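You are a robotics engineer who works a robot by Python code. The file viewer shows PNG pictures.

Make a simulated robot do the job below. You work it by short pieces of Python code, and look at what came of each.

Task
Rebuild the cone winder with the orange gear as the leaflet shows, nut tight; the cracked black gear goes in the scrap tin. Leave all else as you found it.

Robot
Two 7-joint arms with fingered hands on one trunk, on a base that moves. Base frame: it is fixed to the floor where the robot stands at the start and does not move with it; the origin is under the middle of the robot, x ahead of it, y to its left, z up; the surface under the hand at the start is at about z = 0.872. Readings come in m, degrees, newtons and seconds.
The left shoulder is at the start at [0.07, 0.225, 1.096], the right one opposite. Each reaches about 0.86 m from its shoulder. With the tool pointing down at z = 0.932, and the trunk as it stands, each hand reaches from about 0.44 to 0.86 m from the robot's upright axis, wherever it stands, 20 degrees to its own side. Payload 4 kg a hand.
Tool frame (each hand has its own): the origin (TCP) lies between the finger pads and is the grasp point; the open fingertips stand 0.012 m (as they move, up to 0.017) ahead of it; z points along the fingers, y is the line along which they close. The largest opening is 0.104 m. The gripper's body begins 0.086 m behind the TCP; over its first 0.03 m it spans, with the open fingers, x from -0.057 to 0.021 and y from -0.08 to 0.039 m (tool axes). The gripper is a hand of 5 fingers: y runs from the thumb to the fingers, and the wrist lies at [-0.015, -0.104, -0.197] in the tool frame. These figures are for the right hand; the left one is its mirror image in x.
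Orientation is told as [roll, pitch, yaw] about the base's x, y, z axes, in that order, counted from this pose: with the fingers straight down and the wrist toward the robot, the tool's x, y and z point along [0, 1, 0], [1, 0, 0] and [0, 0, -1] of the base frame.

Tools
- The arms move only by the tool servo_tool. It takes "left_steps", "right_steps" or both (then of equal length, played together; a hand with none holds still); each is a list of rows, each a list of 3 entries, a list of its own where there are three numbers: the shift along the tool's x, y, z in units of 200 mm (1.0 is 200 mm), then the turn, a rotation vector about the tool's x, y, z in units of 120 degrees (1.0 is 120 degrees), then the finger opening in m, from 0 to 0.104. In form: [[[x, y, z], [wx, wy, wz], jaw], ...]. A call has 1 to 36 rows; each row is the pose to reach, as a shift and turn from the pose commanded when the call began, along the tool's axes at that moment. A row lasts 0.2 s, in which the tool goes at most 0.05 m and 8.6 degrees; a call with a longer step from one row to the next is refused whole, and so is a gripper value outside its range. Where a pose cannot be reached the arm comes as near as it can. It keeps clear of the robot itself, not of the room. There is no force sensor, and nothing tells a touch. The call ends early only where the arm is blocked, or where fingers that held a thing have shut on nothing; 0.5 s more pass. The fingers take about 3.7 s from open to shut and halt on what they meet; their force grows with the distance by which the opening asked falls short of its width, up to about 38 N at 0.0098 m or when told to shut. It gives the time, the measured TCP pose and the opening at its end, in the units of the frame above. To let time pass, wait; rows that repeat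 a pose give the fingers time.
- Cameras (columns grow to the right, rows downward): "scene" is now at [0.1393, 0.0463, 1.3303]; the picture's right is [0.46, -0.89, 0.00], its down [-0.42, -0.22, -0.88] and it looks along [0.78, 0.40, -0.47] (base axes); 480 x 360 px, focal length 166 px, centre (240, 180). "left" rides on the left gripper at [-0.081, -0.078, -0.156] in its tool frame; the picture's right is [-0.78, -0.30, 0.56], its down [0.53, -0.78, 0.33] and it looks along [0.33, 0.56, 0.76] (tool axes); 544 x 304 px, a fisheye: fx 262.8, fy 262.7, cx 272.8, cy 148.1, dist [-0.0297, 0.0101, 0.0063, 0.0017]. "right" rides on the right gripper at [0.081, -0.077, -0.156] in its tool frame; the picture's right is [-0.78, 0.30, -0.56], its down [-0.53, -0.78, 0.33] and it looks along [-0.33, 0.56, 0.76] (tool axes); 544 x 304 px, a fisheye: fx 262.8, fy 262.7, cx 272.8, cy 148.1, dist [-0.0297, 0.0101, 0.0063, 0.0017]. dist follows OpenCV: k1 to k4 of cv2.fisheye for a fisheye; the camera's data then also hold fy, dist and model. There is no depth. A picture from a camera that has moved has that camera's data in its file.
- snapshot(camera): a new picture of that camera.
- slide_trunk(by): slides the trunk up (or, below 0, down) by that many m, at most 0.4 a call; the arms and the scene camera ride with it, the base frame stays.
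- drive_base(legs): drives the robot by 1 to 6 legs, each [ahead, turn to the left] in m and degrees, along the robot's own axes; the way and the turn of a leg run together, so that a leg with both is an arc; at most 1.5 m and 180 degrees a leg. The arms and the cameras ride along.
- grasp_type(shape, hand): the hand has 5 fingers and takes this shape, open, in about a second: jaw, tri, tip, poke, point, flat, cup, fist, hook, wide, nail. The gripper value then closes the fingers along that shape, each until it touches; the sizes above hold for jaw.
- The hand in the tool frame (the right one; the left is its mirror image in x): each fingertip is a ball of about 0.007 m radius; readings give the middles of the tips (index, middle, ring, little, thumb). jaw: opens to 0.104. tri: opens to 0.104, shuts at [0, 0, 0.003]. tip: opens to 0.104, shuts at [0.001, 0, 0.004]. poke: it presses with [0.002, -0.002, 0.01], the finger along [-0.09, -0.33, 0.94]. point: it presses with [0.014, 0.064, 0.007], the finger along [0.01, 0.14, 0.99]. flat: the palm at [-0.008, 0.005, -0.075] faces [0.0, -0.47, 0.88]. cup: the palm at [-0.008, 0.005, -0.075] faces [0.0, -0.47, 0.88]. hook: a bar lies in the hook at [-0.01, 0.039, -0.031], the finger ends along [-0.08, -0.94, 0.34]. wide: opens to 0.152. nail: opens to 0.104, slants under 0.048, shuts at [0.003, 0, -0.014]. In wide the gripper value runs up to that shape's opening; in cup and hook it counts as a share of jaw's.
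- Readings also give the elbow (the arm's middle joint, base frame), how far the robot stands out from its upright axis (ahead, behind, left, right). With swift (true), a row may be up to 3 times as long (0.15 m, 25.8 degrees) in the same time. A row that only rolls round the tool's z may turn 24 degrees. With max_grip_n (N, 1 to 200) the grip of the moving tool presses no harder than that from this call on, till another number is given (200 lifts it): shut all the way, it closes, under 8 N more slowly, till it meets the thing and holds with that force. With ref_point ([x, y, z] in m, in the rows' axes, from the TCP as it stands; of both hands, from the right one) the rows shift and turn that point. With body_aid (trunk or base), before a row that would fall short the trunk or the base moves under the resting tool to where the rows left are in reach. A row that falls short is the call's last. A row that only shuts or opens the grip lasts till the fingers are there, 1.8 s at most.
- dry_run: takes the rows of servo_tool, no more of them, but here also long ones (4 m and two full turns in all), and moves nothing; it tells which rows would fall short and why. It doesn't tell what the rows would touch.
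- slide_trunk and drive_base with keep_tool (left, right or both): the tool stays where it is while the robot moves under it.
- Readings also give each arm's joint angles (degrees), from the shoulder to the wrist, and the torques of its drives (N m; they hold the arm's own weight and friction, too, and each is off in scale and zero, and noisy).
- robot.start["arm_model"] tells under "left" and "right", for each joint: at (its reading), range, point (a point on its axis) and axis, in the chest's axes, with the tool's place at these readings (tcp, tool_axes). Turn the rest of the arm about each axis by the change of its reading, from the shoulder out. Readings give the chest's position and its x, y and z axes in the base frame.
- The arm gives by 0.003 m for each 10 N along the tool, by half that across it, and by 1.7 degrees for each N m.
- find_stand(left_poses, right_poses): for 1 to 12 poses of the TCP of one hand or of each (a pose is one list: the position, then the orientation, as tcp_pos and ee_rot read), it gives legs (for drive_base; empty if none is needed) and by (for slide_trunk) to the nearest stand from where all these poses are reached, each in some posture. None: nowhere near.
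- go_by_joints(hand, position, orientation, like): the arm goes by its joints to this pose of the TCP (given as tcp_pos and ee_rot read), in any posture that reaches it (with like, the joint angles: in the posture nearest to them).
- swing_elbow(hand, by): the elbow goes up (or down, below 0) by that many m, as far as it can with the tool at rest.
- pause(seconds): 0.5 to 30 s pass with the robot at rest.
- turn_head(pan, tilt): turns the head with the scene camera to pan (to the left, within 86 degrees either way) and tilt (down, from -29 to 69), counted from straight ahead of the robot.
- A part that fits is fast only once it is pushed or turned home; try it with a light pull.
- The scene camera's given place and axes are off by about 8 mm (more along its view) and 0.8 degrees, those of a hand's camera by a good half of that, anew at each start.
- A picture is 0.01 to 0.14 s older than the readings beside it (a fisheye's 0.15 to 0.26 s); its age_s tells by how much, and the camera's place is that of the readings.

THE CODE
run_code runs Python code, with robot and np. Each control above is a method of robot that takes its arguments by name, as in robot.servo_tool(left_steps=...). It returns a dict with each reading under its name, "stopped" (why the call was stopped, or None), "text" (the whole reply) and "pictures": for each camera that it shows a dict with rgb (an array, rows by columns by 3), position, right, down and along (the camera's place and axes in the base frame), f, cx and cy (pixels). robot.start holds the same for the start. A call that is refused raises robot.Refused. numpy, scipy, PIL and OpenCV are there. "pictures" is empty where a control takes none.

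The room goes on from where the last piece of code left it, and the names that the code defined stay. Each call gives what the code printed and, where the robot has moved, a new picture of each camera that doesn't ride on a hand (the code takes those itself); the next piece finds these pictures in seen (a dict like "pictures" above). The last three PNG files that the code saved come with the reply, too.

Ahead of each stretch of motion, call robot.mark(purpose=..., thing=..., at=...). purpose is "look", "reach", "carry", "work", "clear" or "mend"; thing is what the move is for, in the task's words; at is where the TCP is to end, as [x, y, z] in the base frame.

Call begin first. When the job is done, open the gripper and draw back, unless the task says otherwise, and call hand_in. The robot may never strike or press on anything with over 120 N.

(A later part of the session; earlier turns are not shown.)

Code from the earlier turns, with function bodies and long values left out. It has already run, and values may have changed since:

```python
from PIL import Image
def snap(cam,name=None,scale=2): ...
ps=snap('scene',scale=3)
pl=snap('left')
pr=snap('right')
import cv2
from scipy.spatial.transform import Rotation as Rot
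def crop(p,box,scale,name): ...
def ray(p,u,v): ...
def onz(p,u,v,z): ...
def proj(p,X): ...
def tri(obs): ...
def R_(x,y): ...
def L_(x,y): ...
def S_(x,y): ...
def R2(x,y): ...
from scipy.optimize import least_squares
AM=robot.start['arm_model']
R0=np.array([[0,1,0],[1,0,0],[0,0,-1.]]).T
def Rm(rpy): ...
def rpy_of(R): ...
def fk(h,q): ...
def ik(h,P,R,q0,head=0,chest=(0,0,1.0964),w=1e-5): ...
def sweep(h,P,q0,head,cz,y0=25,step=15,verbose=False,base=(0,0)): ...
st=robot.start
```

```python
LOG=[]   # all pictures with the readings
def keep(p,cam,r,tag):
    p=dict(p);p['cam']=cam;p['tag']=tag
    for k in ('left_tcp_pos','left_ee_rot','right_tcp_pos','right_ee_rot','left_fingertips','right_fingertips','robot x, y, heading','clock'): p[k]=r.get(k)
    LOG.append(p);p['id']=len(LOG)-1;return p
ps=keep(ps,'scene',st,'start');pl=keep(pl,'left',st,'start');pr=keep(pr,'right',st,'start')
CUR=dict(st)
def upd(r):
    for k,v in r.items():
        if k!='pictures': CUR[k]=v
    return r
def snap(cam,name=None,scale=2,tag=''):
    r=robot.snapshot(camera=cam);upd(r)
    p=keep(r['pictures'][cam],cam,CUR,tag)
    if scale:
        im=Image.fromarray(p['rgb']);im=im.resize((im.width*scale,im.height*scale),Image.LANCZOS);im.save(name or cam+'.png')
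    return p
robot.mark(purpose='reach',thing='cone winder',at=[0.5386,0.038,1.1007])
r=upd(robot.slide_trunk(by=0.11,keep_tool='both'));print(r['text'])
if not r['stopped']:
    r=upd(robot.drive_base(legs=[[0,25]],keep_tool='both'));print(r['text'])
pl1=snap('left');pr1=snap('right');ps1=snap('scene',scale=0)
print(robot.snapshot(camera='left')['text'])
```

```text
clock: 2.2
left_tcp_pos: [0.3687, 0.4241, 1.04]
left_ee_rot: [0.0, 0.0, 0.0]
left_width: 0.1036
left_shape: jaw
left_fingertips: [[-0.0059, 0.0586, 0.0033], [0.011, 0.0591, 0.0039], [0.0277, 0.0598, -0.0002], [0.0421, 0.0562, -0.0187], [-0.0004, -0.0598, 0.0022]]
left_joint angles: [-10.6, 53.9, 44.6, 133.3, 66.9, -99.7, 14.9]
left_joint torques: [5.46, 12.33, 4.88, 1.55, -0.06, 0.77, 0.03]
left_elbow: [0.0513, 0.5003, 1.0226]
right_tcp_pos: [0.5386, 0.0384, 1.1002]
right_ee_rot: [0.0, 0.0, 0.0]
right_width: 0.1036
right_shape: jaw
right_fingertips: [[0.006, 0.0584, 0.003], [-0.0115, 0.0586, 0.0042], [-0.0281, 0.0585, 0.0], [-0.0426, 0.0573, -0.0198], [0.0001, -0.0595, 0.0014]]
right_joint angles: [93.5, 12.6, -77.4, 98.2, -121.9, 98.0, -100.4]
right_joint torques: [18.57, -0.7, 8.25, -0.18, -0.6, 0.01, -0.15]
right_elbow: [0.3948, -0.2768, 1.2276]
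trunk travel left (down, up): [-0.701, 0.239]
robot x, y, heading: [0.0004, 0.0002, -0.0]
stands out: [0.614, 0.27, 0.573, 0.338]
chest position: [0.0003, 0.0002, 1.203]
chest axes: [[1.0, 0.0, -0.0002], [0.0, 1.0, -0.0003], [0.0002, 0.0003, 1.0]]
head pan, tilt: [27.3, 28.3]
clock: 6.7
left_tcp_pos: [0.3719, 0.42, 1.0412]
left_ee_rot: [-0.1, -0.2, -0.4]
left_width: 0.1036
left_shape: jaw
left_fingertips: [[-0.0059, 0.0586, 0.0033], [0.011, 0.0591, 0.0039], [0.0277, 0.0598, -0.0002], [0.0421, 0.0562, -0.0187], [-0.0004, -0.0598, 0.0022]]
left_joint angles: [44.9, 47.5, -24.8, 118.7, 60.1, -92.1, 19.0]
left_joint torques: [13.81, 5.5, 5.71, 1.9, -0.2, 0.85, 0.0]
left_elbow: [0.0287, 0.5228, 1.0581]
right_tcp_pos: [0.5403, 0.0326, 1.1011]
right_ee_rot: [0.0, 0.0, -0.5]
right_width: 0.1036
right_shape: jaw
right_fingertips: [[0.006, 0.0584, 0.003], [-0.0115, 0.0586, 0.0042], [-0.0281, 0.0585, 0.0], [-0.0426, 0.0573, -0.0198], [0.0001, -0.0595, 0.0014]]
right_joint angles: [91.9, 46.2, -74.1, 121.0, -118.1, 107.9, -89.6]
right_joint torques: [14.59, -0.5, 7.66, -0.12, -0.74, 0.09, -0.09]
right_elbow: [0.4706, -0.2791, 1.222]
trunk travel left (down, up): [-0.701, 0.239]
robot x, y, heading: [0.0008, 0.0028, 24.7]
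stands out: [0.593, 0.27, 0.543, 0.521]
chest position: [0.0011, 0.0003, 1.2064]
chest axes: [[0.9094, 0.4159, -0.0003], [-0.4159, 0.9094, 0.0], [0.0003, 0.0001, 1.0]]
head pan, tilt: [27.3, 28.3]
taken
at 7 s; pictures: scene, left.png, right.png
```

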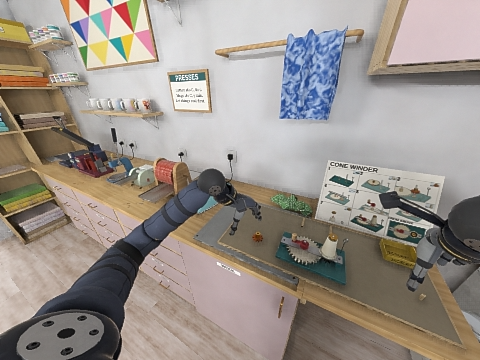

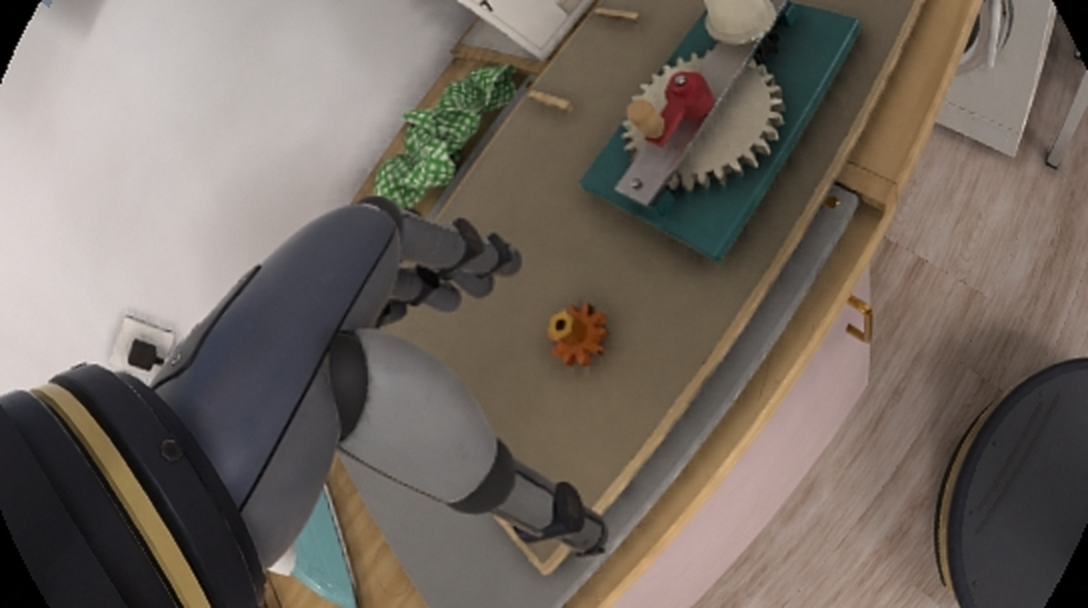

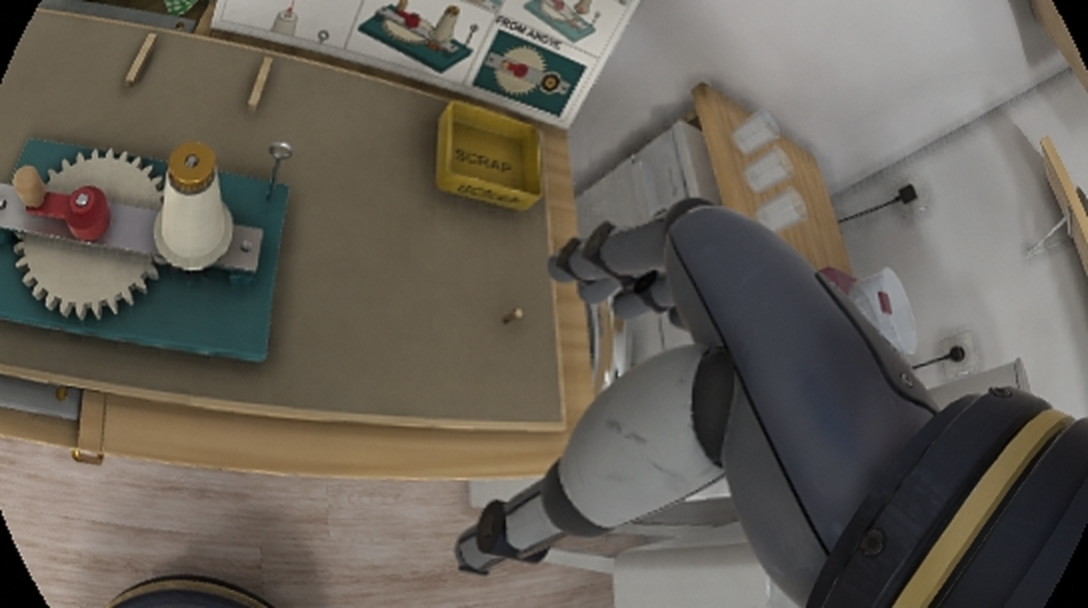

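```python
crop(ps1,(310,155,450,255),9,'a.png')
robot.mark(purpose='look',thing='cone winder and leaflet',at=CUR['right_tcp_pos'])
r=upd(robot.turn_head(pan=0,tilt=42))
ps2=snap('scene',scale=3)
print({k:v for k,v in ps2.items() if k!='rgb'})
print({k:v for k,v in pr1.items() if k!='rgb'})
```

```text
{'position': array([0.1287, 0.0589, 1.4173]), 'right': array([ 0.4158, -0.9095,  0.    ]), 'down': array([-0.6093, -0.2786, -0.7424]), 'along': array([ 0.6752,  0.3087, -0.6699]), 'f': 165.6, 'cx': 240.0, 'cy': 180.0, 'age_s': 0.04, 'cam': 'scene', 'tag': '', 'left_tcp_pos': [0.3718, 0.42, 1.0411], 'left_ee_rot': [-0.1, -0.2, -0.4], 'right_tcp_pos': [0.5402, 0.0326, 1.1012], 'right_ee_rot': [0.0, 0.0, -0.5], 'left_fingertips': [[-0.0059, 0.0586, 0.0033], [0.011, 0.0591, 0.0039], [0.0277, 0.0598, -0.0002], [0.0421, 0.0562, -0.0187], [-0.0004, -0.0598, 0.0022]], 'right_fingertips': [[0.006, 0.0584, 0.003], [-0.0115, 0.0586, 0.0042], [-0.0281, 0.0585, 0.0], [-0.0426, 0.0573, -0.0198], [0.0001, -0.0595, 0.0014]], 'robot x, y, heading': [0.0008, 0.0028, 24.7], 'clock': 8.0, 'id': 6}
{'position': array([0.4625, 0.1144, 1.2565]), 'right': array([ 0.2898, -0.7791,  0.5559]), 'down': array([-0.7804, -0.5287, -0.334 ]), 'along': array([ 0.5541, -0.3369, -0.7611]), 'f': 262.8, 'cx': 272.8, 'cy': 148.1, 'fy': 262.7, 'dist': array([-0.0297,  0.0101,  0.0063,  0.0017]), 'model': 'fisheye', 'age_s': 0.211, 'cam': 'right', 'tag': '', 'left_tcp_pos': [0.3719, 0.42, 1.0412], 'left_ee_rot': [-0.1, -0.2, -0.4], 'right_tcp_pos': [0.5403, 0.0326, 1.1011], 'right_ee_rot': [0.0, 0.0, -0.5], 'left_fingertips': [[-0.0059, 0.0586, 0.0033], [0.011, 0.0591, 0.0039], [0.0277, 0.0598, -0.0002], [0.0421, 0.0562, -0.0187], [-0.0004, -0.0598, 0.0022]], 'right_fingertips': [[0.006, 0.0584, 0.003], [-0.0115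, 0.0586, 0.0042], [-0.0281, 0.0585, 0.0], [-0.0426, 0.0573, -0.0198], [0.0001, -0.0595, 0.0014]], 'robot x, y, heading': [0.0008, 0.0028, 24.7], 'clock': 6.7, 'id': 4}
at 8 s; pictures: scene, a.png, scene.png
```

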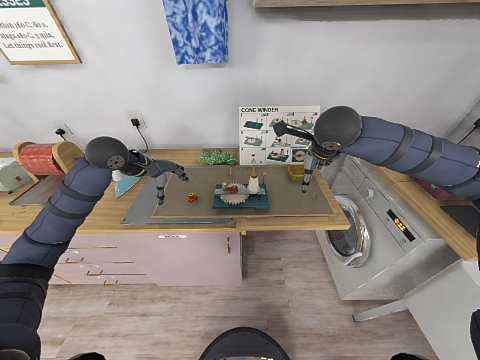

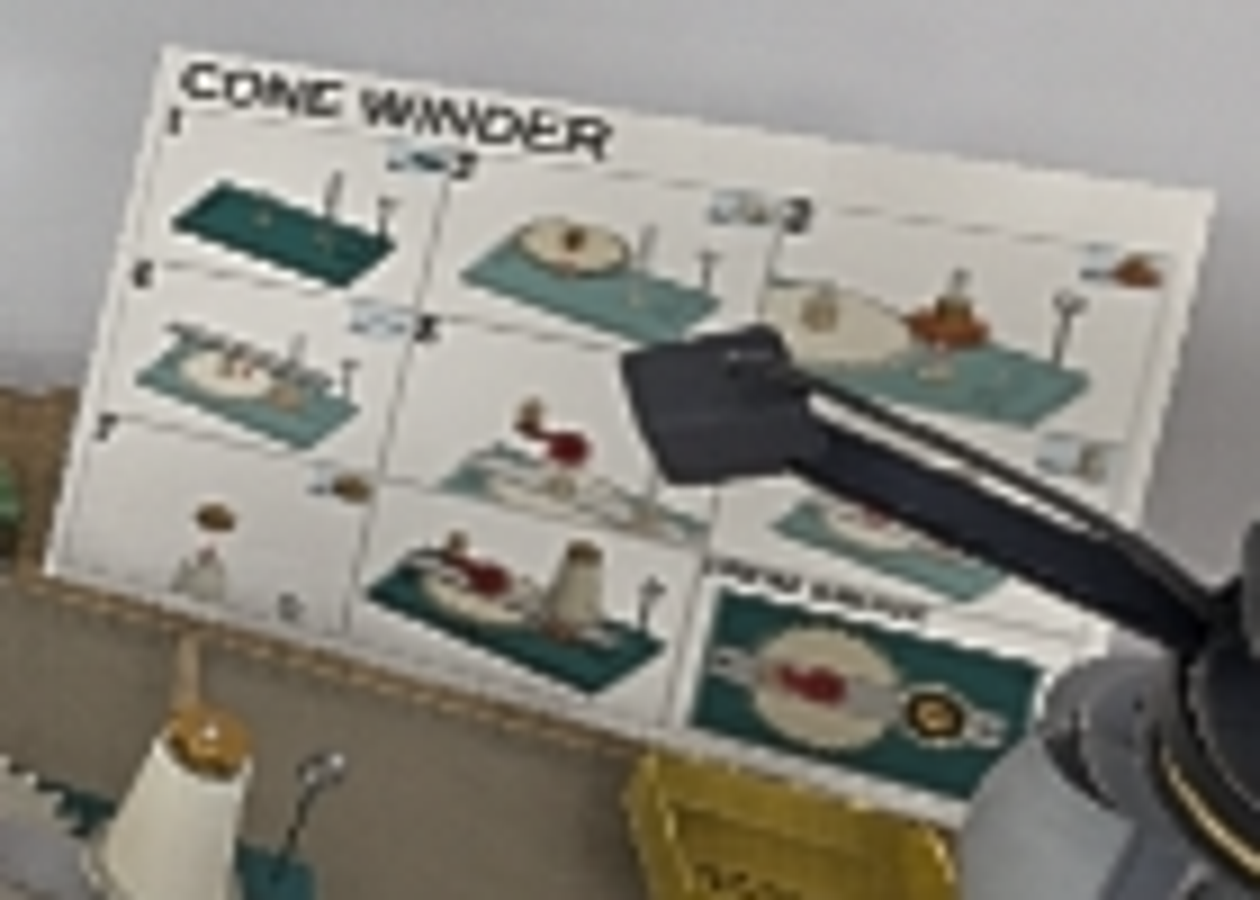

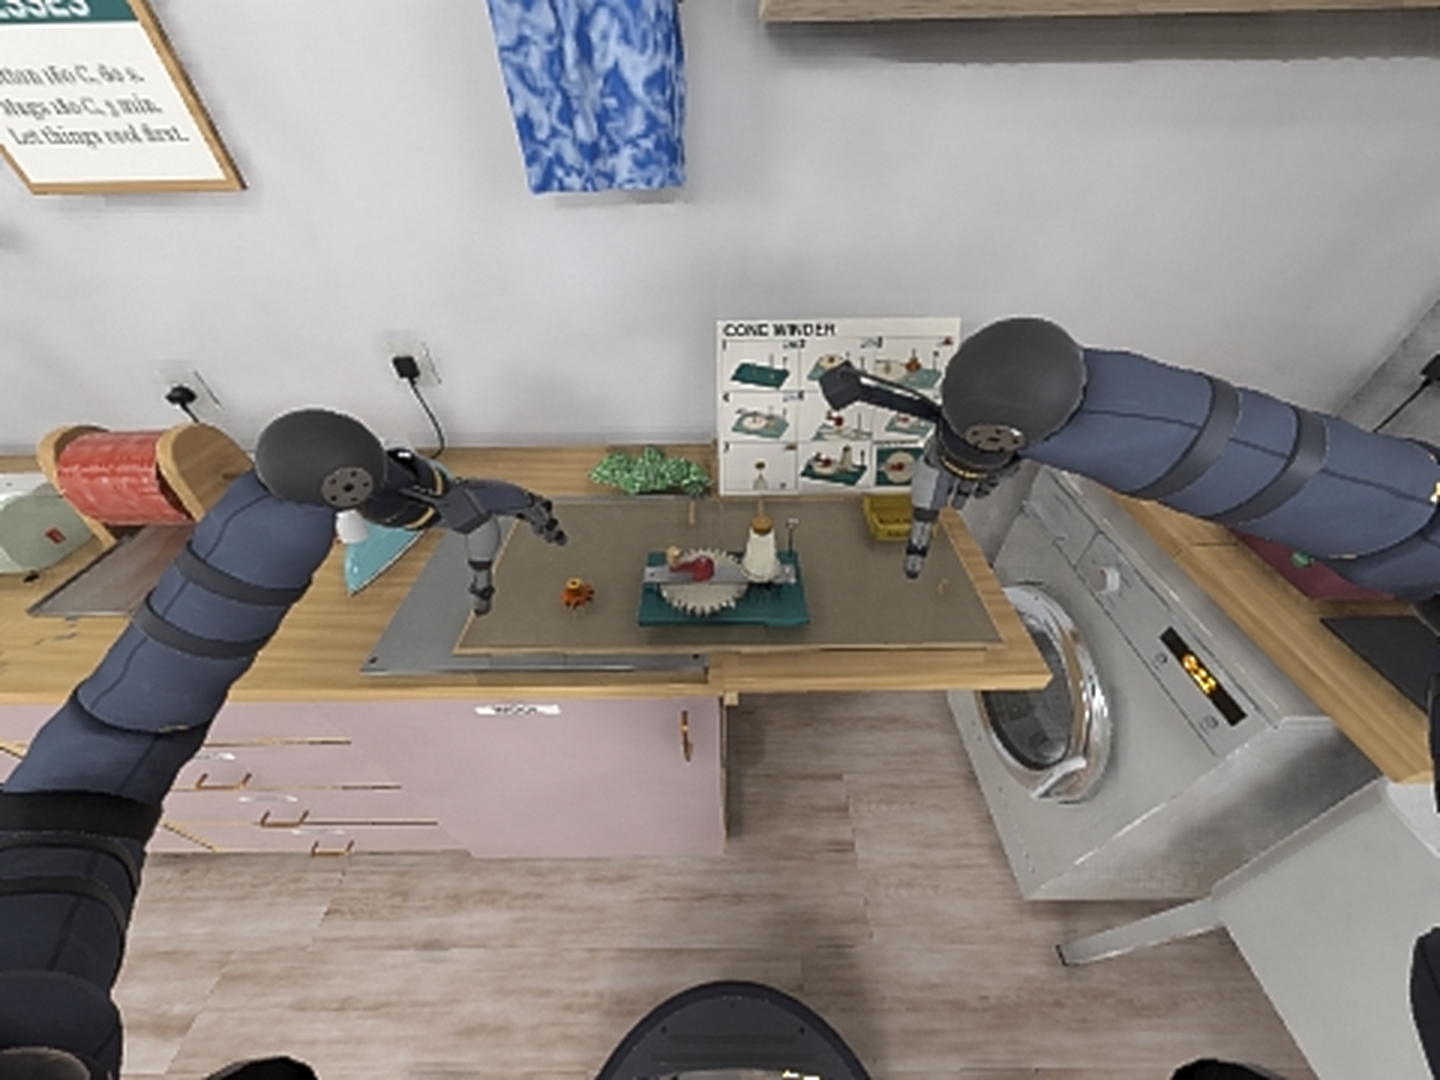

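```python
HD=25.
RW=Rot.from_euler('z',HD,degrees=True).as_matrix()   # work frame (u ahead, v left) -> base
def B(p): return RW@np.array(p,float)
def Wp(p): return RW.T@np.array(p,float)
def meas(h,src=None):
    s=src or CUR
    return Wp(s[h+'_tcp_pos']),RW.T@Rm(s[h+'_ee_rot'])
# nominal mounts
MNT={}
for h,p in (('left',pl),('right',pr)):
    P,R=meas(h,p);C=RW.T@np.array([p['right'],p['down'],p['along']]).T
    MNT[h]=(R.T@(Wp(p['position'])-P),R.T@C);print(h,MNT[h])
for h,p in (('left',pl1),('right',pr1)):
    P,R=meas(h,p);C=RW.T@np.array([p['right'],p['down'],p['along']]).T
    print(h,R.T@(Wp(p['position'])-P),R.T@C)
def vcam(h,P,R):
    t,C=MNT[h];C=R@C
    return dict(position=P+R@t,right=C[:,0],down=C[:,1],along=C[:,2],f=262.8,fy=262.7,cx=272.8,cy=148.1,dist=pr['dist'],model='fisheye')
maskR=np.zeros((304,544),np.uint8)
cv2.fillPoly(maskR,[np.array([(270,130),(290,108),(345,95),(400,130),(470,195),(544,200),(544,304),(400,304),(360,240),(290,280),(222,292),(222,265),(275,225),(295,185),(335,168),(290,160)])],1)
def vis(c,X,m=6):
    u,v=proj(c,X)
    return m<u<544-m and m<v<304-m and np.hypot(u-272,v-148)<285 and not maskR[int(v),int(u)]
print(Wp(tri([(ps,730/3,402/3),(ps1,310+165/9,155+45/9),(ps2,716/3,319/3)])[0]))
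leaf=[np.array([0.87+0.06*b,0.0-0.41*a,0.88+0.25*b]) for a in np.linspace(0,1,7) for b in np.linspace(0,1,5)]
wind=[np.array(x) for x in ([0.62,-0.05,1.05],[0.62,-0.05,0.9],[0.56,-0.11,0.89],[0.62,0.1,0.92],[0.62,0.03,0.95])]
rng=np.random.default_rng(0);res=[]
P0,Rr0=meas('right')
for i in range(6000):
    P=np.array([rng.uniform(.5,.7),rng.uniform(-.4,-.22),rng.uniform(.98,1.15)]);e=[rng.uniform(-10,45),rng.uniform(-45,5),rng.uniform(-30,40)]
    R=Rm(e);c=vcam('right',P,R)
    if np.hypot(*(c['position'][:2]-[.62,-.05]))<0.22: continue
    if not all(vis(c,x) for x in wind): continue
    s=np.mean([vis(c,x,2) for x in leaf])
    res.append((s,P,e,c['position']))
res.sort(key=lambda x:-x[0]+0.3*np.linalg.norm(x[3]-[.75,-.12,1.0]))
for s,P,e,cp in res[:25]:
    q,er=ik('right',P,Rm(e),np.array(CUR['right_joint angles']),0,(0,0,1.206))
    print(round(s,2),P,np.round(e),cp,np.round(q),round(er,4))
```

```text
left (array([-0.0804, -0.0794, -0.1574]), array([[-0.7772,  0.534 ,  0.333 ],
       [-0.2955, -0.7768,  0.556 ],
       [ 0.5556,  0.3337,  0.7616]]))
right (array([ 0.0797, -0.0778, -0.1563]), array([[-0.7767, -0.5345, -0.3333],
       [ 0.2961, -0.7768,  0.5557],
       [-0.556 ,  0.3329,  0.7616]]))
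left [-0.079  -0.0778 -0.1572] [[-0.7763  0.5335  0.3359]
 [-0.2956 -0.7787  0.5535]
 [ 0.5568  0.3303  0.7621]]
right [ 0.0811 -0.0785 -0.1554] [[-0.7765 -0.5355 -0.3321]
 [ 0.2966 -0.7758  0.557 ]
 [-0.5559  0.334   0.7611]]
[1.056  0.0005 1.1238]
1.0 [ 0.5983 -0.3643  1.1338] [ 36.  -5. -25.] [ 0.5034 -0.3508  1.3   ] [  77.   77.  -63.  103. -104.   53. -115.] 0.0
1.0 [ 0.5125 -0.3185  1.1168] [ 33. -11. -28.] [ 0.4079 -0.2816  1.2734] [  87.   88.  -77.  130. -124.   56.  -90.] 0.0
1.0 [ 0.5272 -0.3919  1.0975] [ 33. -20. -17.] [ 0.3943 -0.3705  1.2342] [  87.   97.  -87.  118. -109.   26. -124.] 0.0
1.0 [ 0.5038 -0.3772  1.0792] [ 39. -25. -23.] [ 0.3571 -0.3556  1.2011] [  92.  102. -100.  126. -147.   19.  -89.] 0.0
1.0 [ 0.5414 -0.3959  1.1316] [ 25. -19.  -6.] [ 0.4112 -0.3763  1.2712] [  89.   92.  -80.  110.  -90.   38. -150.] 0.0
0.97 [ 0.5779 -0.3286  1.1329] [ 28. -13. -21.] [ 0.4699 -0.2885  1.2864] [  84.   78.  -71.  115. -118.   56. -108.] 0.0
1.0 [ 0.5152 -0.3919  1.1491] [ 29. -21. -11.] [ 0.3805 -0.3725  1.2845] [  95.   97.  -83.  117.  -94.   37. -140.] 0.0
1.0 [ 0.5006 -0.3879  1.1495] [ 34. -14. -19.] [ 0.3812 -0.3694  1.2986] [  96.   99.  -82.  120.  -98.   43. -126.] 0.0
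0.97 [ 0.5584 -0.2923  1.1456] [ 26. -22. -19.] [ 0.43   -0.2438  1.2798] [  85.   78.  -72.  126. -131.   57.  -99.] 0.0
0.97 [ 0.5305 -0.3079  1.11  ] [ 23. -28. -12.] [ 0.3861 -0.2641  1.2286] [  83.   88.  -81.  131. -142.   42.  -98.] 0.0
0.97 [ 0.5417 -0.3791  1.0278] [ 29. -29.  -6.] [ 0.3883 -0.367   1.1426] [  78.   93.  -94.  113. -141.    5. -108.] 0.0
0.97 [ 0.5622 -0.3845  1.0755] [ 40. -15. -19.] [ 0.4372 -0.3841  1.2211] [  81.   90.  -85.  109.  -99.   23. -128.] 0.0
0.97 [ 0.554  -0.3863  1.0728] [ 37. -11. -13.] [ 0.4394 -0.3916  1.2266] [  18.   47.   18.  106. -112.   74. -152.] 0.0
0.97 [ 0.5314 -0.3159  1.1342] [ 29. -27. -17.] [ 0.3872 -0.2781  1.2551] [  86.   90.  -80.  130. -137.   41.  -97.] 0.0
0.97 [ 0.5527 -0.3834  1.0905] [ 36. -22. -16.] [ 0.413  -0.3738  1.2217] [  83.   93.  -86.  113. -107.   19. -127.] 0.0
0.97 [ 0.5303 -0.3535  1.1131] [ 37. -20. -21.] [ 0.397  -0.3339  1.2498] [  87.   94.  -84.  124. -124.   31. -103.] 0.0
0.97 [ 0.5052 -0.3805  1.0556] [ 18. -31.  -2.] [ 0.3498 -0.3462  1.1628] [  82.  100.  -93.  124. -140.   15. -116.] 0.0
0.94 [ 0.5874 -0.2905  1.1031] [ 36.  -9. -25.] [ 0.4821 -0.2695  1.2622] [  79.   75.  -72.  116. -125.   52.  -93.] 0.0
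0.97 [ 0.5077 -0.3858  1.0616] [ 31. -24. -10.] [ 0.3645 -0.3744  1.1889] [  84.  100.  -92.  119. -102.   14. -141.] 0.0
0.94 [ 0.5791 -0.2554  1.133 ] [ 33.  -2. -23.] [ 0.4944 -0.2401  1.3045] [  82.   68.  -66.  114. -114.   65.  -97.] 0.0
0.94 [ 0.6868 -0.3659  1.1305] [30. -4. -5.] [ 0.5967 -0.3672  1.2999] [  78.   54.  -52.   68.  -92.   65. -159.] 0.0
0.94 [ 0.6586 -0.3898  1.0601] [ 41. -15.  -6.] [ 0.5356 -0.42    1.2043] [  42.   56.  -19.   78.  -90.   53. -169.] 0.0063
0.94 [ 0.6178 -0.3962  0.9984] [ 34. -26.  -1.] [ 0.4704 -0.4168  1.1197] [ 103.   75. -127.   86. -161.  -19.  -78.] 0.0
0.94 [ 0.6188 -0.3677  1.0698] [ 44. -14. -16.] [ 0.4941 -0.3852  1.2147] [  67.   79.  -69.   97.  -84.   24. -143.] 0.0
0.94 [ 0.5831 -0.3648  1.0187] [ 43. -19. -14.] [ 0.4472 -0.3815  1.1532] [  58.   84.  -72.  103.  -76.    9. -157.] 0.0
at 8 s; pictures: none, as the robot has not moved
```

```python
MNT['left']=(np.array([-0.0805,-0.078,-0.1565]),Rot.from_matrix(np.array([[-0.7767,0.5343,0.3335],[-0.296,-0.777,0.5556],[0.556,0.333,0.7616]])).as_matrix())
MNT['right']=(np.array([0.0805,-0.078,-0.1565]),Rot.from_matrix(np.array([[-0.7767,-0.5343,-0.3335],[0.296,-0.777,0.5556],[-0.556,0.333,0.7616]])).as_matrix())
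leaf=[np.array([0.88+0.16*b,-0.01-0.39*a,0.885+0.22*b]) for a in np.linspace(0,1,7) for b in np.linspace(0,1,5)]
res=[]
for i in range(8000):
    P=np.array([rng.uniform(.5,.7),rng.uniform(-.36,-.22),rng.uniform(.98,1.15)]);e=[rng.uniform(0,35),rng.uniform(-25,5),rng.uniform(-35,20)]
    R=Rm(e);c=vcam('right',P,R)
    if np.hypot(*(c['position'][:2]-[.62,-.05]))<0.23: continue
    if not all(vis(c,x) for x in wind): continue
    s=np.mean([vis(c,x,2) for x in leaf])
    res.append((s,P,e,c['position']))
res.sort(key=lambda x:-x[0]+1.0*np.linalg.norm(x[3]-[.7,-.1,1.0]))
for s,P,e,cp in res[:12]:
    q,er=ik('right',P,Rm(e),np.array(CUR['right_joint angles']),0,(0,0,1.206))
    print(round(s,2),P,np.round(e),cp,np.round(q),round(er,4))

from scipy.spatial.transform import Slerp
CMD={h:list(meas(h)) for h in ('left','right')}
JAW={'left':0.104,'right':0.104}
def asR(e): 
    e=np.array(e,float)
    if e.ndim==0: return Rm([0,0,float(e)])
    return Rm(e) if e.ndim==1 else e
def path(h,wps,lin=0.035,ang=7.5,start=None):
    """wps: list of (P or None, orientation or None, jaw or None[, lin[, ang]]) in work frame -> list of (P,R,jaw)"""
    P,R=CMD[h];j=JAW[h]
    if start is not None: P,R,j=start
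    out=[]
    for w in wps:
        P2=P if w[0] is None else np.array(w[0],float);R2_=R if w[1] is None else asR(w[1]);j2=j if w[2] is None else w[2]
        l=w[3] if len(w)>3 else lin;a=w[4] if len(w)>4 else ang
        rv=Rot.from_matrix(R.T@R2_).as_rotvec()
        n=max(1,int(np.ceil(np.linalg.norm(P2-P)/l-1e-6)),int(np.ceil(np.degrees(np.linalg.norm(rv))/a-1e-6)))
        for i in range(1,n+1):
            s=i/n;out.append((P+(P2-P)*s,R@Rot.from_rotvec(rv*s).as_matrix(),j+(j2-j)*s))
        P,R,j=P2,R2_,j2
    return out
def torows(h,pp):
    P,R=CMD[h]
    return [[(R.T@(p-P)/0.2).tolist(),(np.degrees(Rot.from_matrix(R.T@r).as_rotvec())/120).tolist(),float(j)] for p,r,j in pp]
HIST=[]
def status(h):
    P,R=meas(h)
    print(h,'pos',P,'rpy',np.round(rpy_of(R),1),'meas-cmd mm',np.round((P-CMD[h][0])*1000,1),'deg',np.round(np.degrees(Rot.from_matrix(R@CMD[h][1].T).as_rotvec()),2),'w',CUR[h+'_width'],'q',CUR[h+'_joint angles'],'tau',CUR[h+'_joint torques'])
def run(left=None,right=None,dry=False,quiet=False,**kw):
    pp={h:list(x) for h,x in (('left',left),('right',right)) if x}
    n=max(len(x) for x in pp.values())
    for h in pp: pp[h]+=[pp[h][-1]]*(n-len(pp[h]))
    args={h+'_steps':torows(h,pp[h]) for h in pp}
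    if dry:
        r=robot.dry_run(**args);print(n,'rows',r['text']);return r
    r=upd(robot.servo_tool(**args,**kw))
    for h in pp:
        CMD[h]=[pp[h][-1][0],pp[h][-1][1]];JAW[h]=pp[h][-1][2]
        HIST.append((h,CMD[h][0].copy(),CMD[h][1].copy(),*meas(h),CUR[h+'_joint angles'],CUR[h+'_joint torques'],CUR['chest position']))
        if not quiet: status(h)
    if r['stopped']: print('STOPPED',r['stopped'],r['text'])
    return r
_keep=keep
def keep(p,cam,r,tag):
    p=_keep(p,cam,r,tag);p['cmd']={h:(CMD[h][0].copy(),CMD[h][1].copy()) for h in CMD};return p
for h in CMD: status(h)
```

```text
1.0 [ 0.5149 -0.2435  1.0588] [ 34. -17. -34.] [ 0.3982 -0.1899  1.2022] [  73.   74.  -79.  139. -159.   72.  -63.] 0.0
0.97 [ 0.5194 -0.2425  1.0484] [ 34. -22. -33.] [ 0.3932 -0.1849  1.1819] [  47.   70.  -52.  138. -161.   72.  -73.] 0.0111
1.0 [ 0.5111 -0.2805  1.0848] [ 34. -19. -34.] [ 0.3903 -0.2256  1.2243] [  78.   82.  -80.  140. -154.   64.  -67.] 0.0
0.94 [ 0.5783 -0.2699  1.0569] [ 34. -16. -23.] [ 0.4578 -0.2417  1.2043] [  73.   75.  -76.  122. -145.   47.  -82.] 0.0
1.0 [ 0.5421 -0.3039  1.0998] [ 31. -19. -23.] [ 0.4168 -0.2627  1.24  ] [  82.   84.  -79.  129. -138.   49.  -89.] 0.0
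0.97 [ 0.563  -0.2782  1.0893] [ 34. -10. -26.] [ 0.4575 -0.2513  1.2481] [  79.   77.  -74.  123. -130.   54.  -87.] 0.0
0.97 [ 0.5034 -0.2236  1.0548] [ 33. -22. -32.] [ 0.3779 -0.1651  1.1887] [  88.   70.  -96.  141. -161.   74.  -59.] 0.0103
1.0 [ 0.5058 -0.2515  1.11  ] [ 32. -10. -31.] [ 0.4065 -0.2093  1.2694] [  83.   76.  -72.  137. -133.   72.  -75.] 0.0
1.0 [ 0.5284 -0.2614  1.1486] [ 24. -10. -30.] [ 0.4408 -0.199   1.3082] [  88.   69.  -67.  128. -124.   83.  -87.] 0.0
1.0 [ 0.5195 -0.2598  1.1403] [ 22. -16. -26.] [ 0.4154 -0.192   1.2873] [  87.   72.  -70.  133. -131.   79.  -88.] 0.0
1.0 [ 0.5432 -0.2896  1.1404] [ 31. -10. -33.] [ 0.447  -0.2404  1.2997] [  86.   75.  -69.  127. -127.   72.  -84.] 0.0
0.91 [ 0.6724 -0.3227  1.0295] [ 33. -18.  -1.] [ 0.5431 -0.3387  1.1712] [  54.   61.  -49.   84.  -88.   35. -166.] 0.0
left pos [0.5145 0.2235 1.0411] rpy [ -0.1  -0.2 -25.4] meas-cmd mm [0. 0. 0.] deg [0. 0. 0.] w 0.1036 q [44.9, 47.5, -24.8, 118.7, 60.1, -92.0, 19.0] tau [14.06, 5.42, 5.98, 2.1, -0.18, 0.83, -0.04]
right pos [ 0.5034 -0.1988  1.1012] rpy [  0.    0.  -25.5] meas-cmd mm [0. 0. 0.] deg [0. 0. 0.] w 0.1036 q [91.9, 46.2, -74.1, 121.0, -118.1, 107.9, -89.7] tau [14.8, -1.09, 7.76, -0.47, -0.78, -0.02, -0.06]
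at 8 s; pictures: none, as the robot has not moved
```

```python
def snap(cam,name=None,scale=2,tag='',n=4):
    acc=[]
    for i in range(n):
        p=robot.snapshot(camera=cam)['pictures'][cam];acc.append(p['rgb'].astype(float))
    p=keep(p,cam,CUR,tag);p['rgb']=np.clip(np.mean(acc[1:] if n>1 else acc,0)+.5,0,255).astype(np.uint8)
    if scale:
        im=Image.fromarray(p['rgb']);im=im.resize((im.width*scale,im.height*scale),Image.LANCZOS);im.save(name or cam+'.png')
    return p
def mark(purpose,thing,P): robot.mark(purpose=purpose,thing=thing,at=[round(float(x),4) for x in B(P)])
mark('look','leaflet',[0.57,-0.28,1.09])
pr_=path('right',[([0.57,-0.28,1.09],(30,-14,-22),None)],lin=0.025,ang=6)
run(right=pr_,dry=True)
r=run(right=pr_)
pr2=snap('right',scale=3)
```

```text
6 rows every row is in reach
right fingertips at the last pose, as now bent (base frame): [[0.689, -0.003, 1.104], [0.693, -0.017, 1.096], [0.695, -0.034, 1.091], [0.692, -0.056, 1.099], [0.576, -0.014, 1.074]]
right pos [ 0.568  -0.279   1.0889] rpy [ 30.1 -14.2 -22.1] meas-cmd mm [-2.   1.  -1.1] deg [ 0.01 -0.22 -0.08] w 0.1036 q [74.1, 74.7, -68.9, 122.5, -133.5, 54.7, -92.8] tau [11.14, 2.41, 8.37, 0.94, -0.82, -0.57, -0.01]
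at 10 s; pictures: scene, right.png
```

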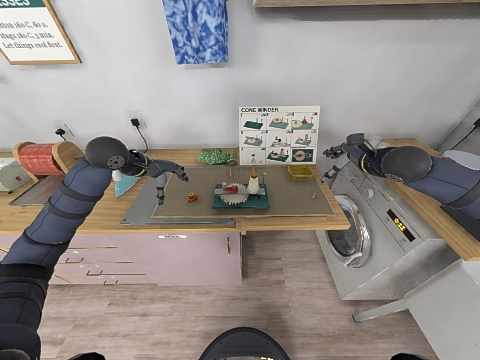

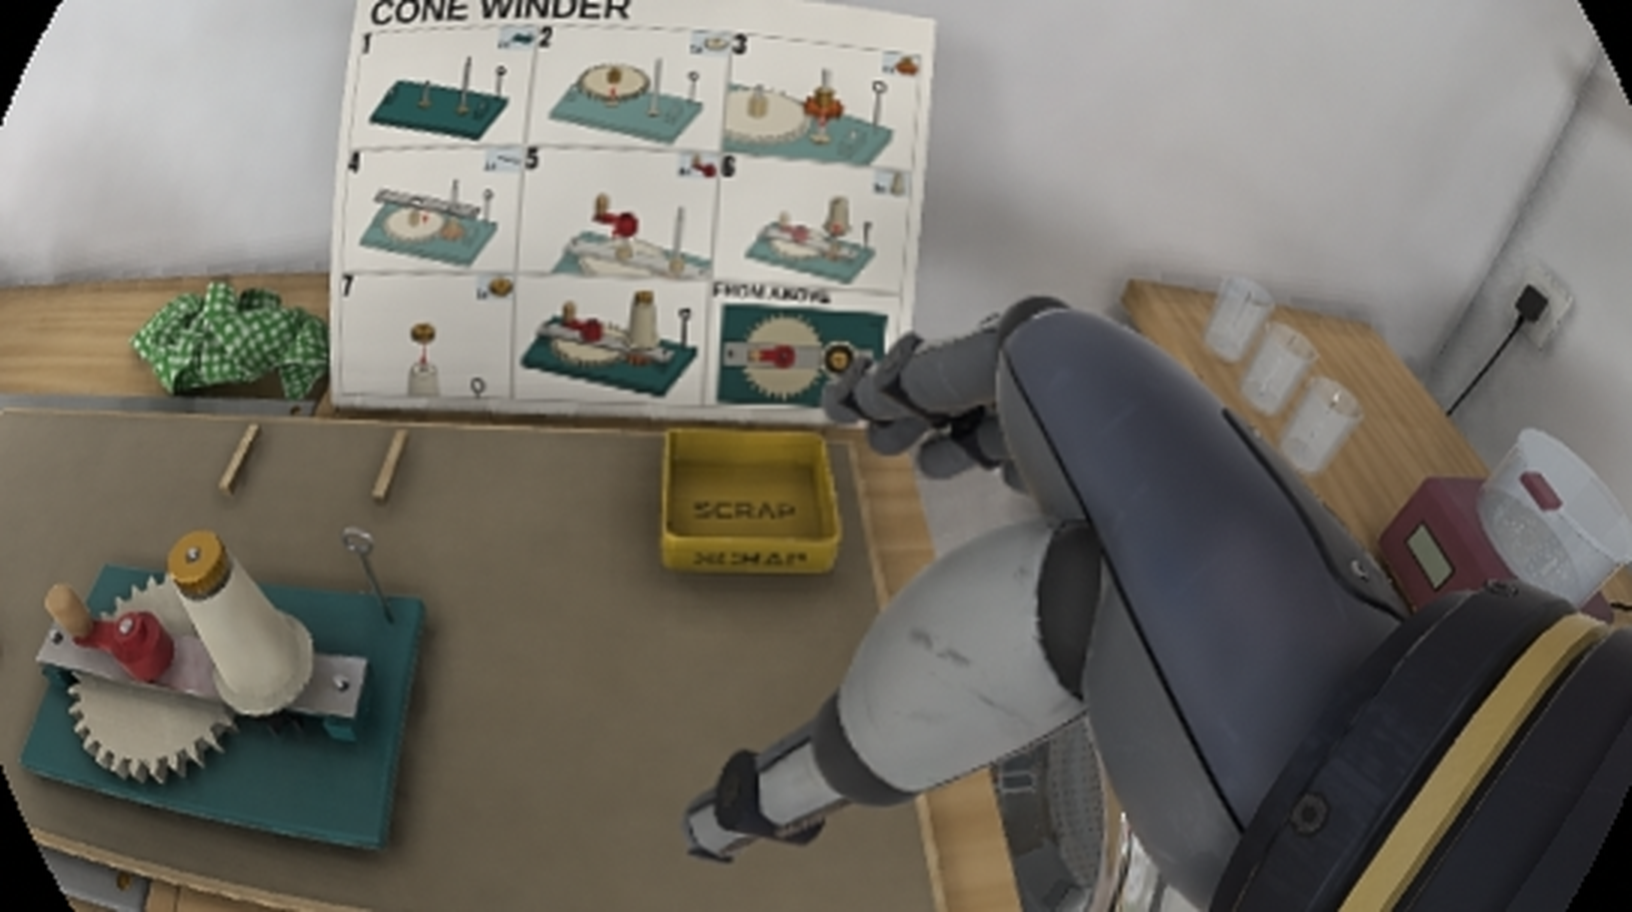

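```python
crop(pr2,(105,0,315,140),7,'a.png')
mark('reach','nut',[0.615,-0.05,1.02])
r=upd(robot.grasp_type(shape='tri',hand='left'));print(r['left_fingertips'])
pp=path('left',[([0.58,0.07,1.06],-55,0.08)],lin=0.03,ang=6)
r=run(left=pp);print(r['left_fingertips'])
pl2=snap('left',scale=3)
```

```text
[[-0.0098, 0.0579, 0.0029], [0.0082, 0.0587, 0.0041], [0.0244, -0.0076, -0.0523], [0.0364, -0.0092, -0.0569], [-0.0004, -0.0598, 0.0022]]
left pos [0.5801 0.0728 1.0593] rpy [  0.1   0.  -54.9] meas-cmd mm [ 0.1  2.8 -0.7] deg [ 0.06 -0.08  0.1 ] w 0.081 q [62.3, 23.8, -38.5, 93.7, 64.7, -90.3, -5.2] tau [18.4, 1.0, 6.0, 3.34, 0.05, 0.93, 0.03]
[[-0.0091, 0.0506, 0.0045], [0.0094, 0.0476, 0.0037], [0.0249, -0.0074, -0.0543], [0.0367, -0.0072, -0.0619], [0.0001, -0.0473, 0.0033]]
at 13 s; pictures: scene, a.png, left.png
```

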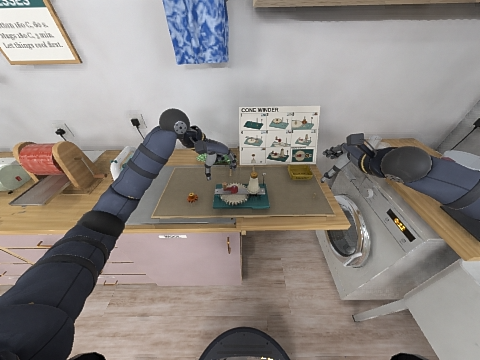

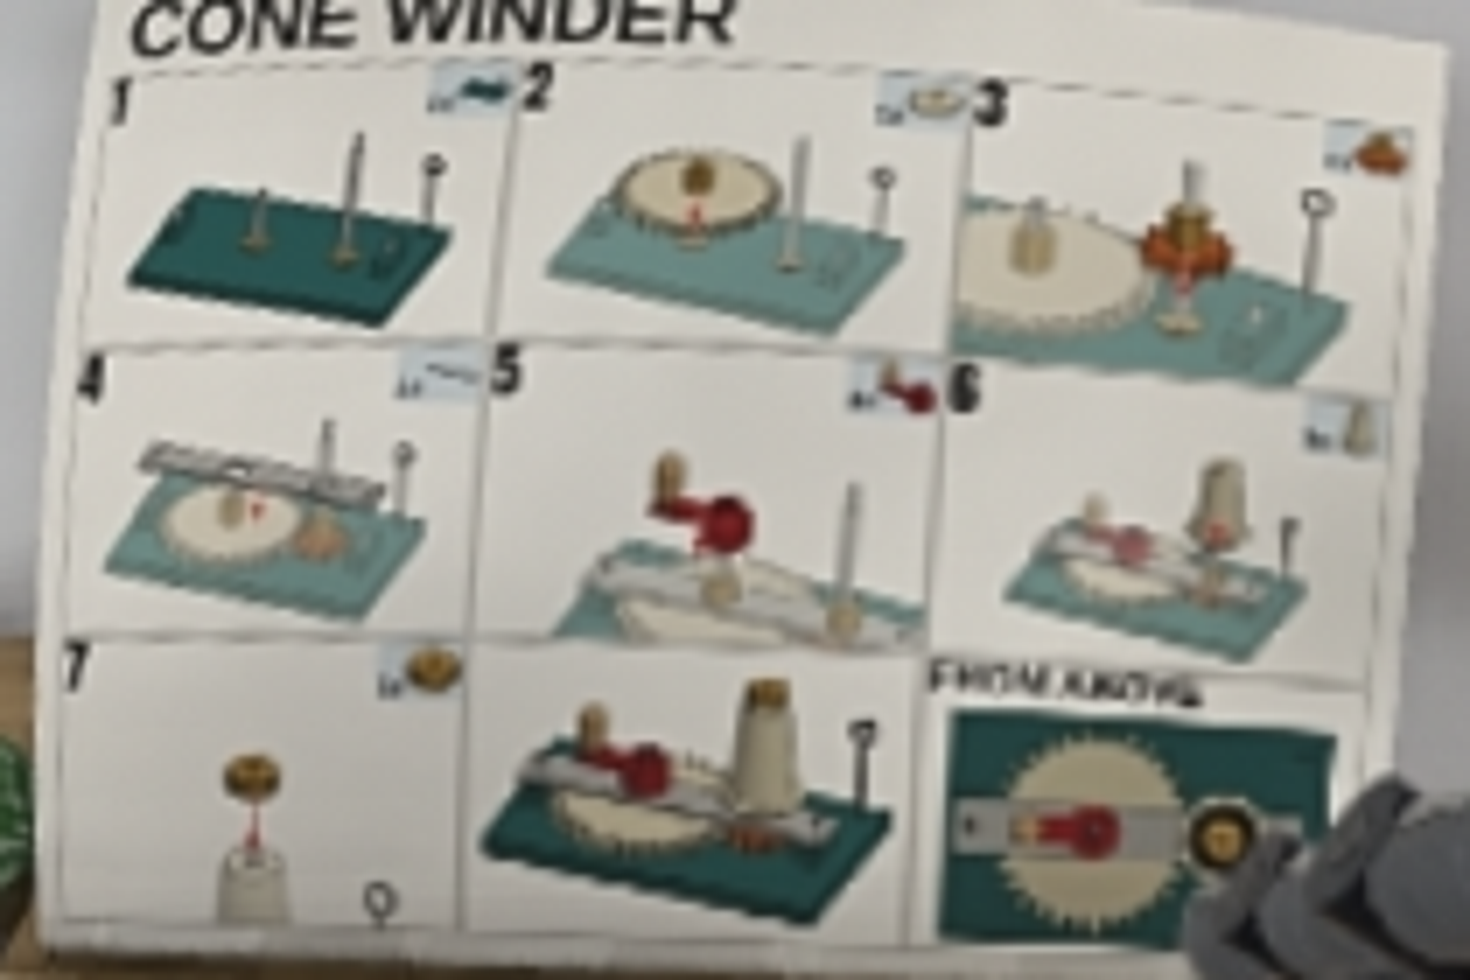

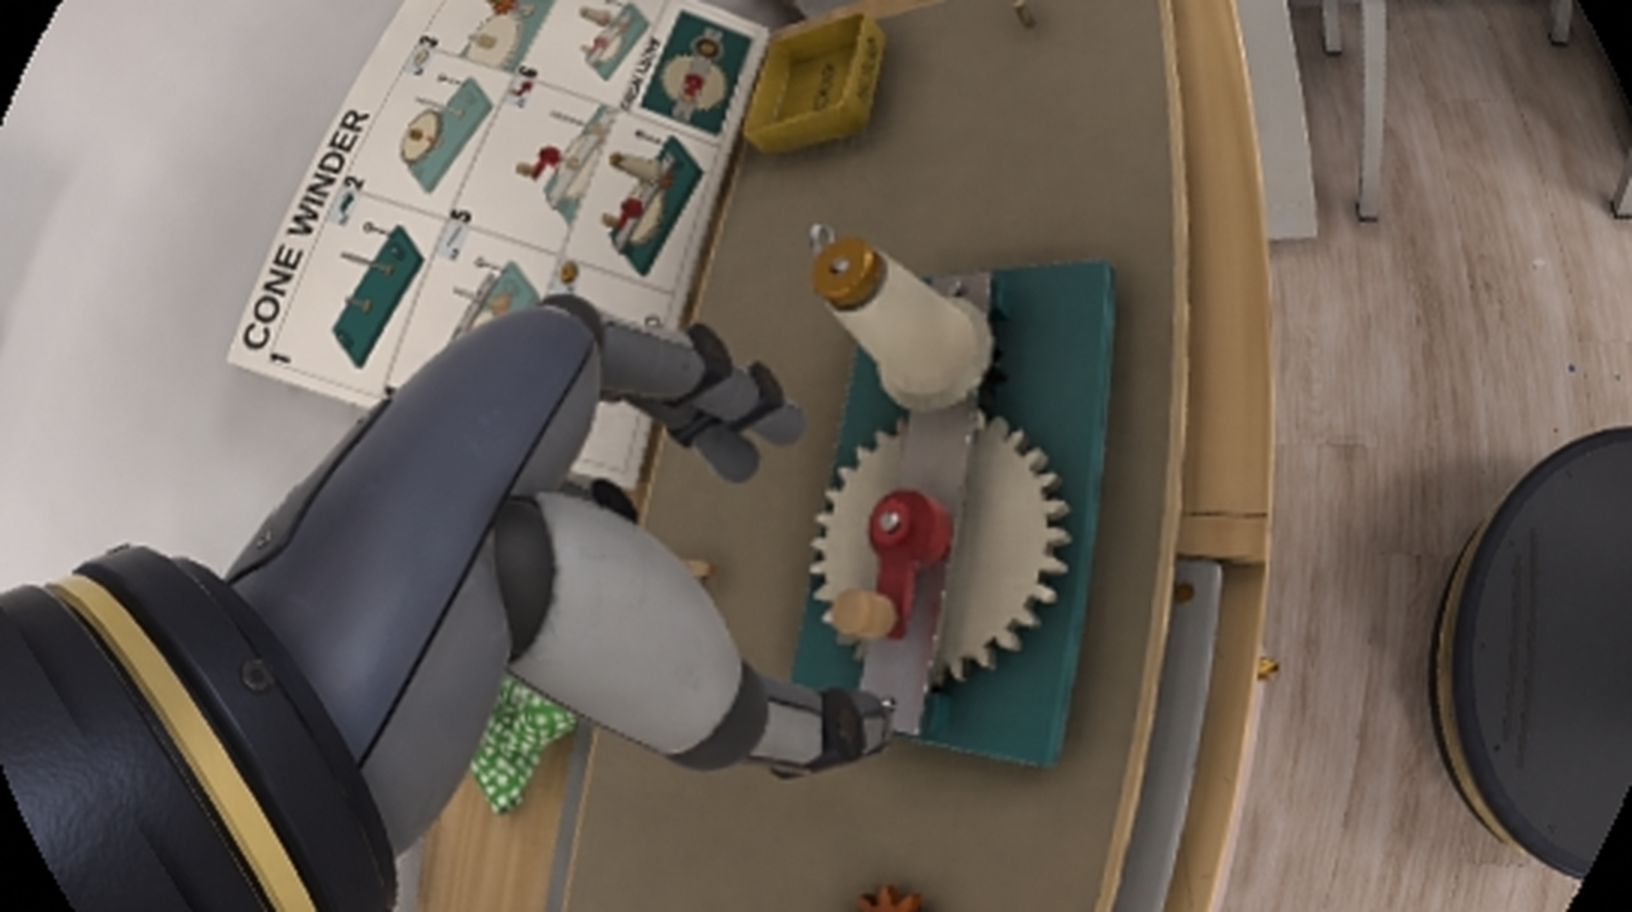

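```python
print(Wp(tri([(pl2,838/3-.5,264/3-.5),(pr2,192/3-.5,553/3-.5),R_(698,285)])[0]),Wp(tri([(pr2,192/3-.5,553/3-.5),R_(698,285)])[0]))
print(Wp(tri([(pl2,889/3-.5,521/3-.5),L_(487,222)])[0]),Wp(tri([(pr2,125/3-.5,626/3-.5),R_(310,418)])[0]))
pp=path('left',[([0.617,-0.04,1.07],-105,0.06)],lin=0.03,ang=7)
run(left=pp,dry=True)
r=run(left=pp);print(r['left_fingertips'])
pl3=snap('left',scale=3);pr3=snap('right',scale=2)
```

```text
[ 0.6263 -0.0481  1.0154] [ 0.6262 -0.0464  1.0094]
[0.6392 0.0293 0.9441] [0.6267 0.0354 0.9412]
8 rows every row is in reach
left fingertips at the last pose, as now bent (base frame): [[0.577, 0.175, 1.066], [0.594, 0.181, 1.066], [0.6, 0.237, 1.125], [0.611, 0.24, 1.132], [0.569, 0.272, 1.067]]
left pos [ 0.6177 -0.0394  1.0715] rpy [  -0.2   -0.2 -104.9] meas-cmd mm [0.7 0.6 1.5] deg [-0.14  0.24  0.1 ] w 0.06 q [81.1, -1.9, -42.7, 41.0, 81.6, -97.8, -64.8] tau [22.94, -1.15, 3.55, 4.44, 0.79, 0.32, -0.05]
[[-0.0084, 0.0376, 0.0041], [0.0088, 0.0369, 0.0036], [0.0249, -0.0074, -0.0543], [0.0373, -0.0074, -0.0616], [-0.0002, -0.0378, 0.0027]]
at 15 s; pictures: scene, left.png, right.png
```

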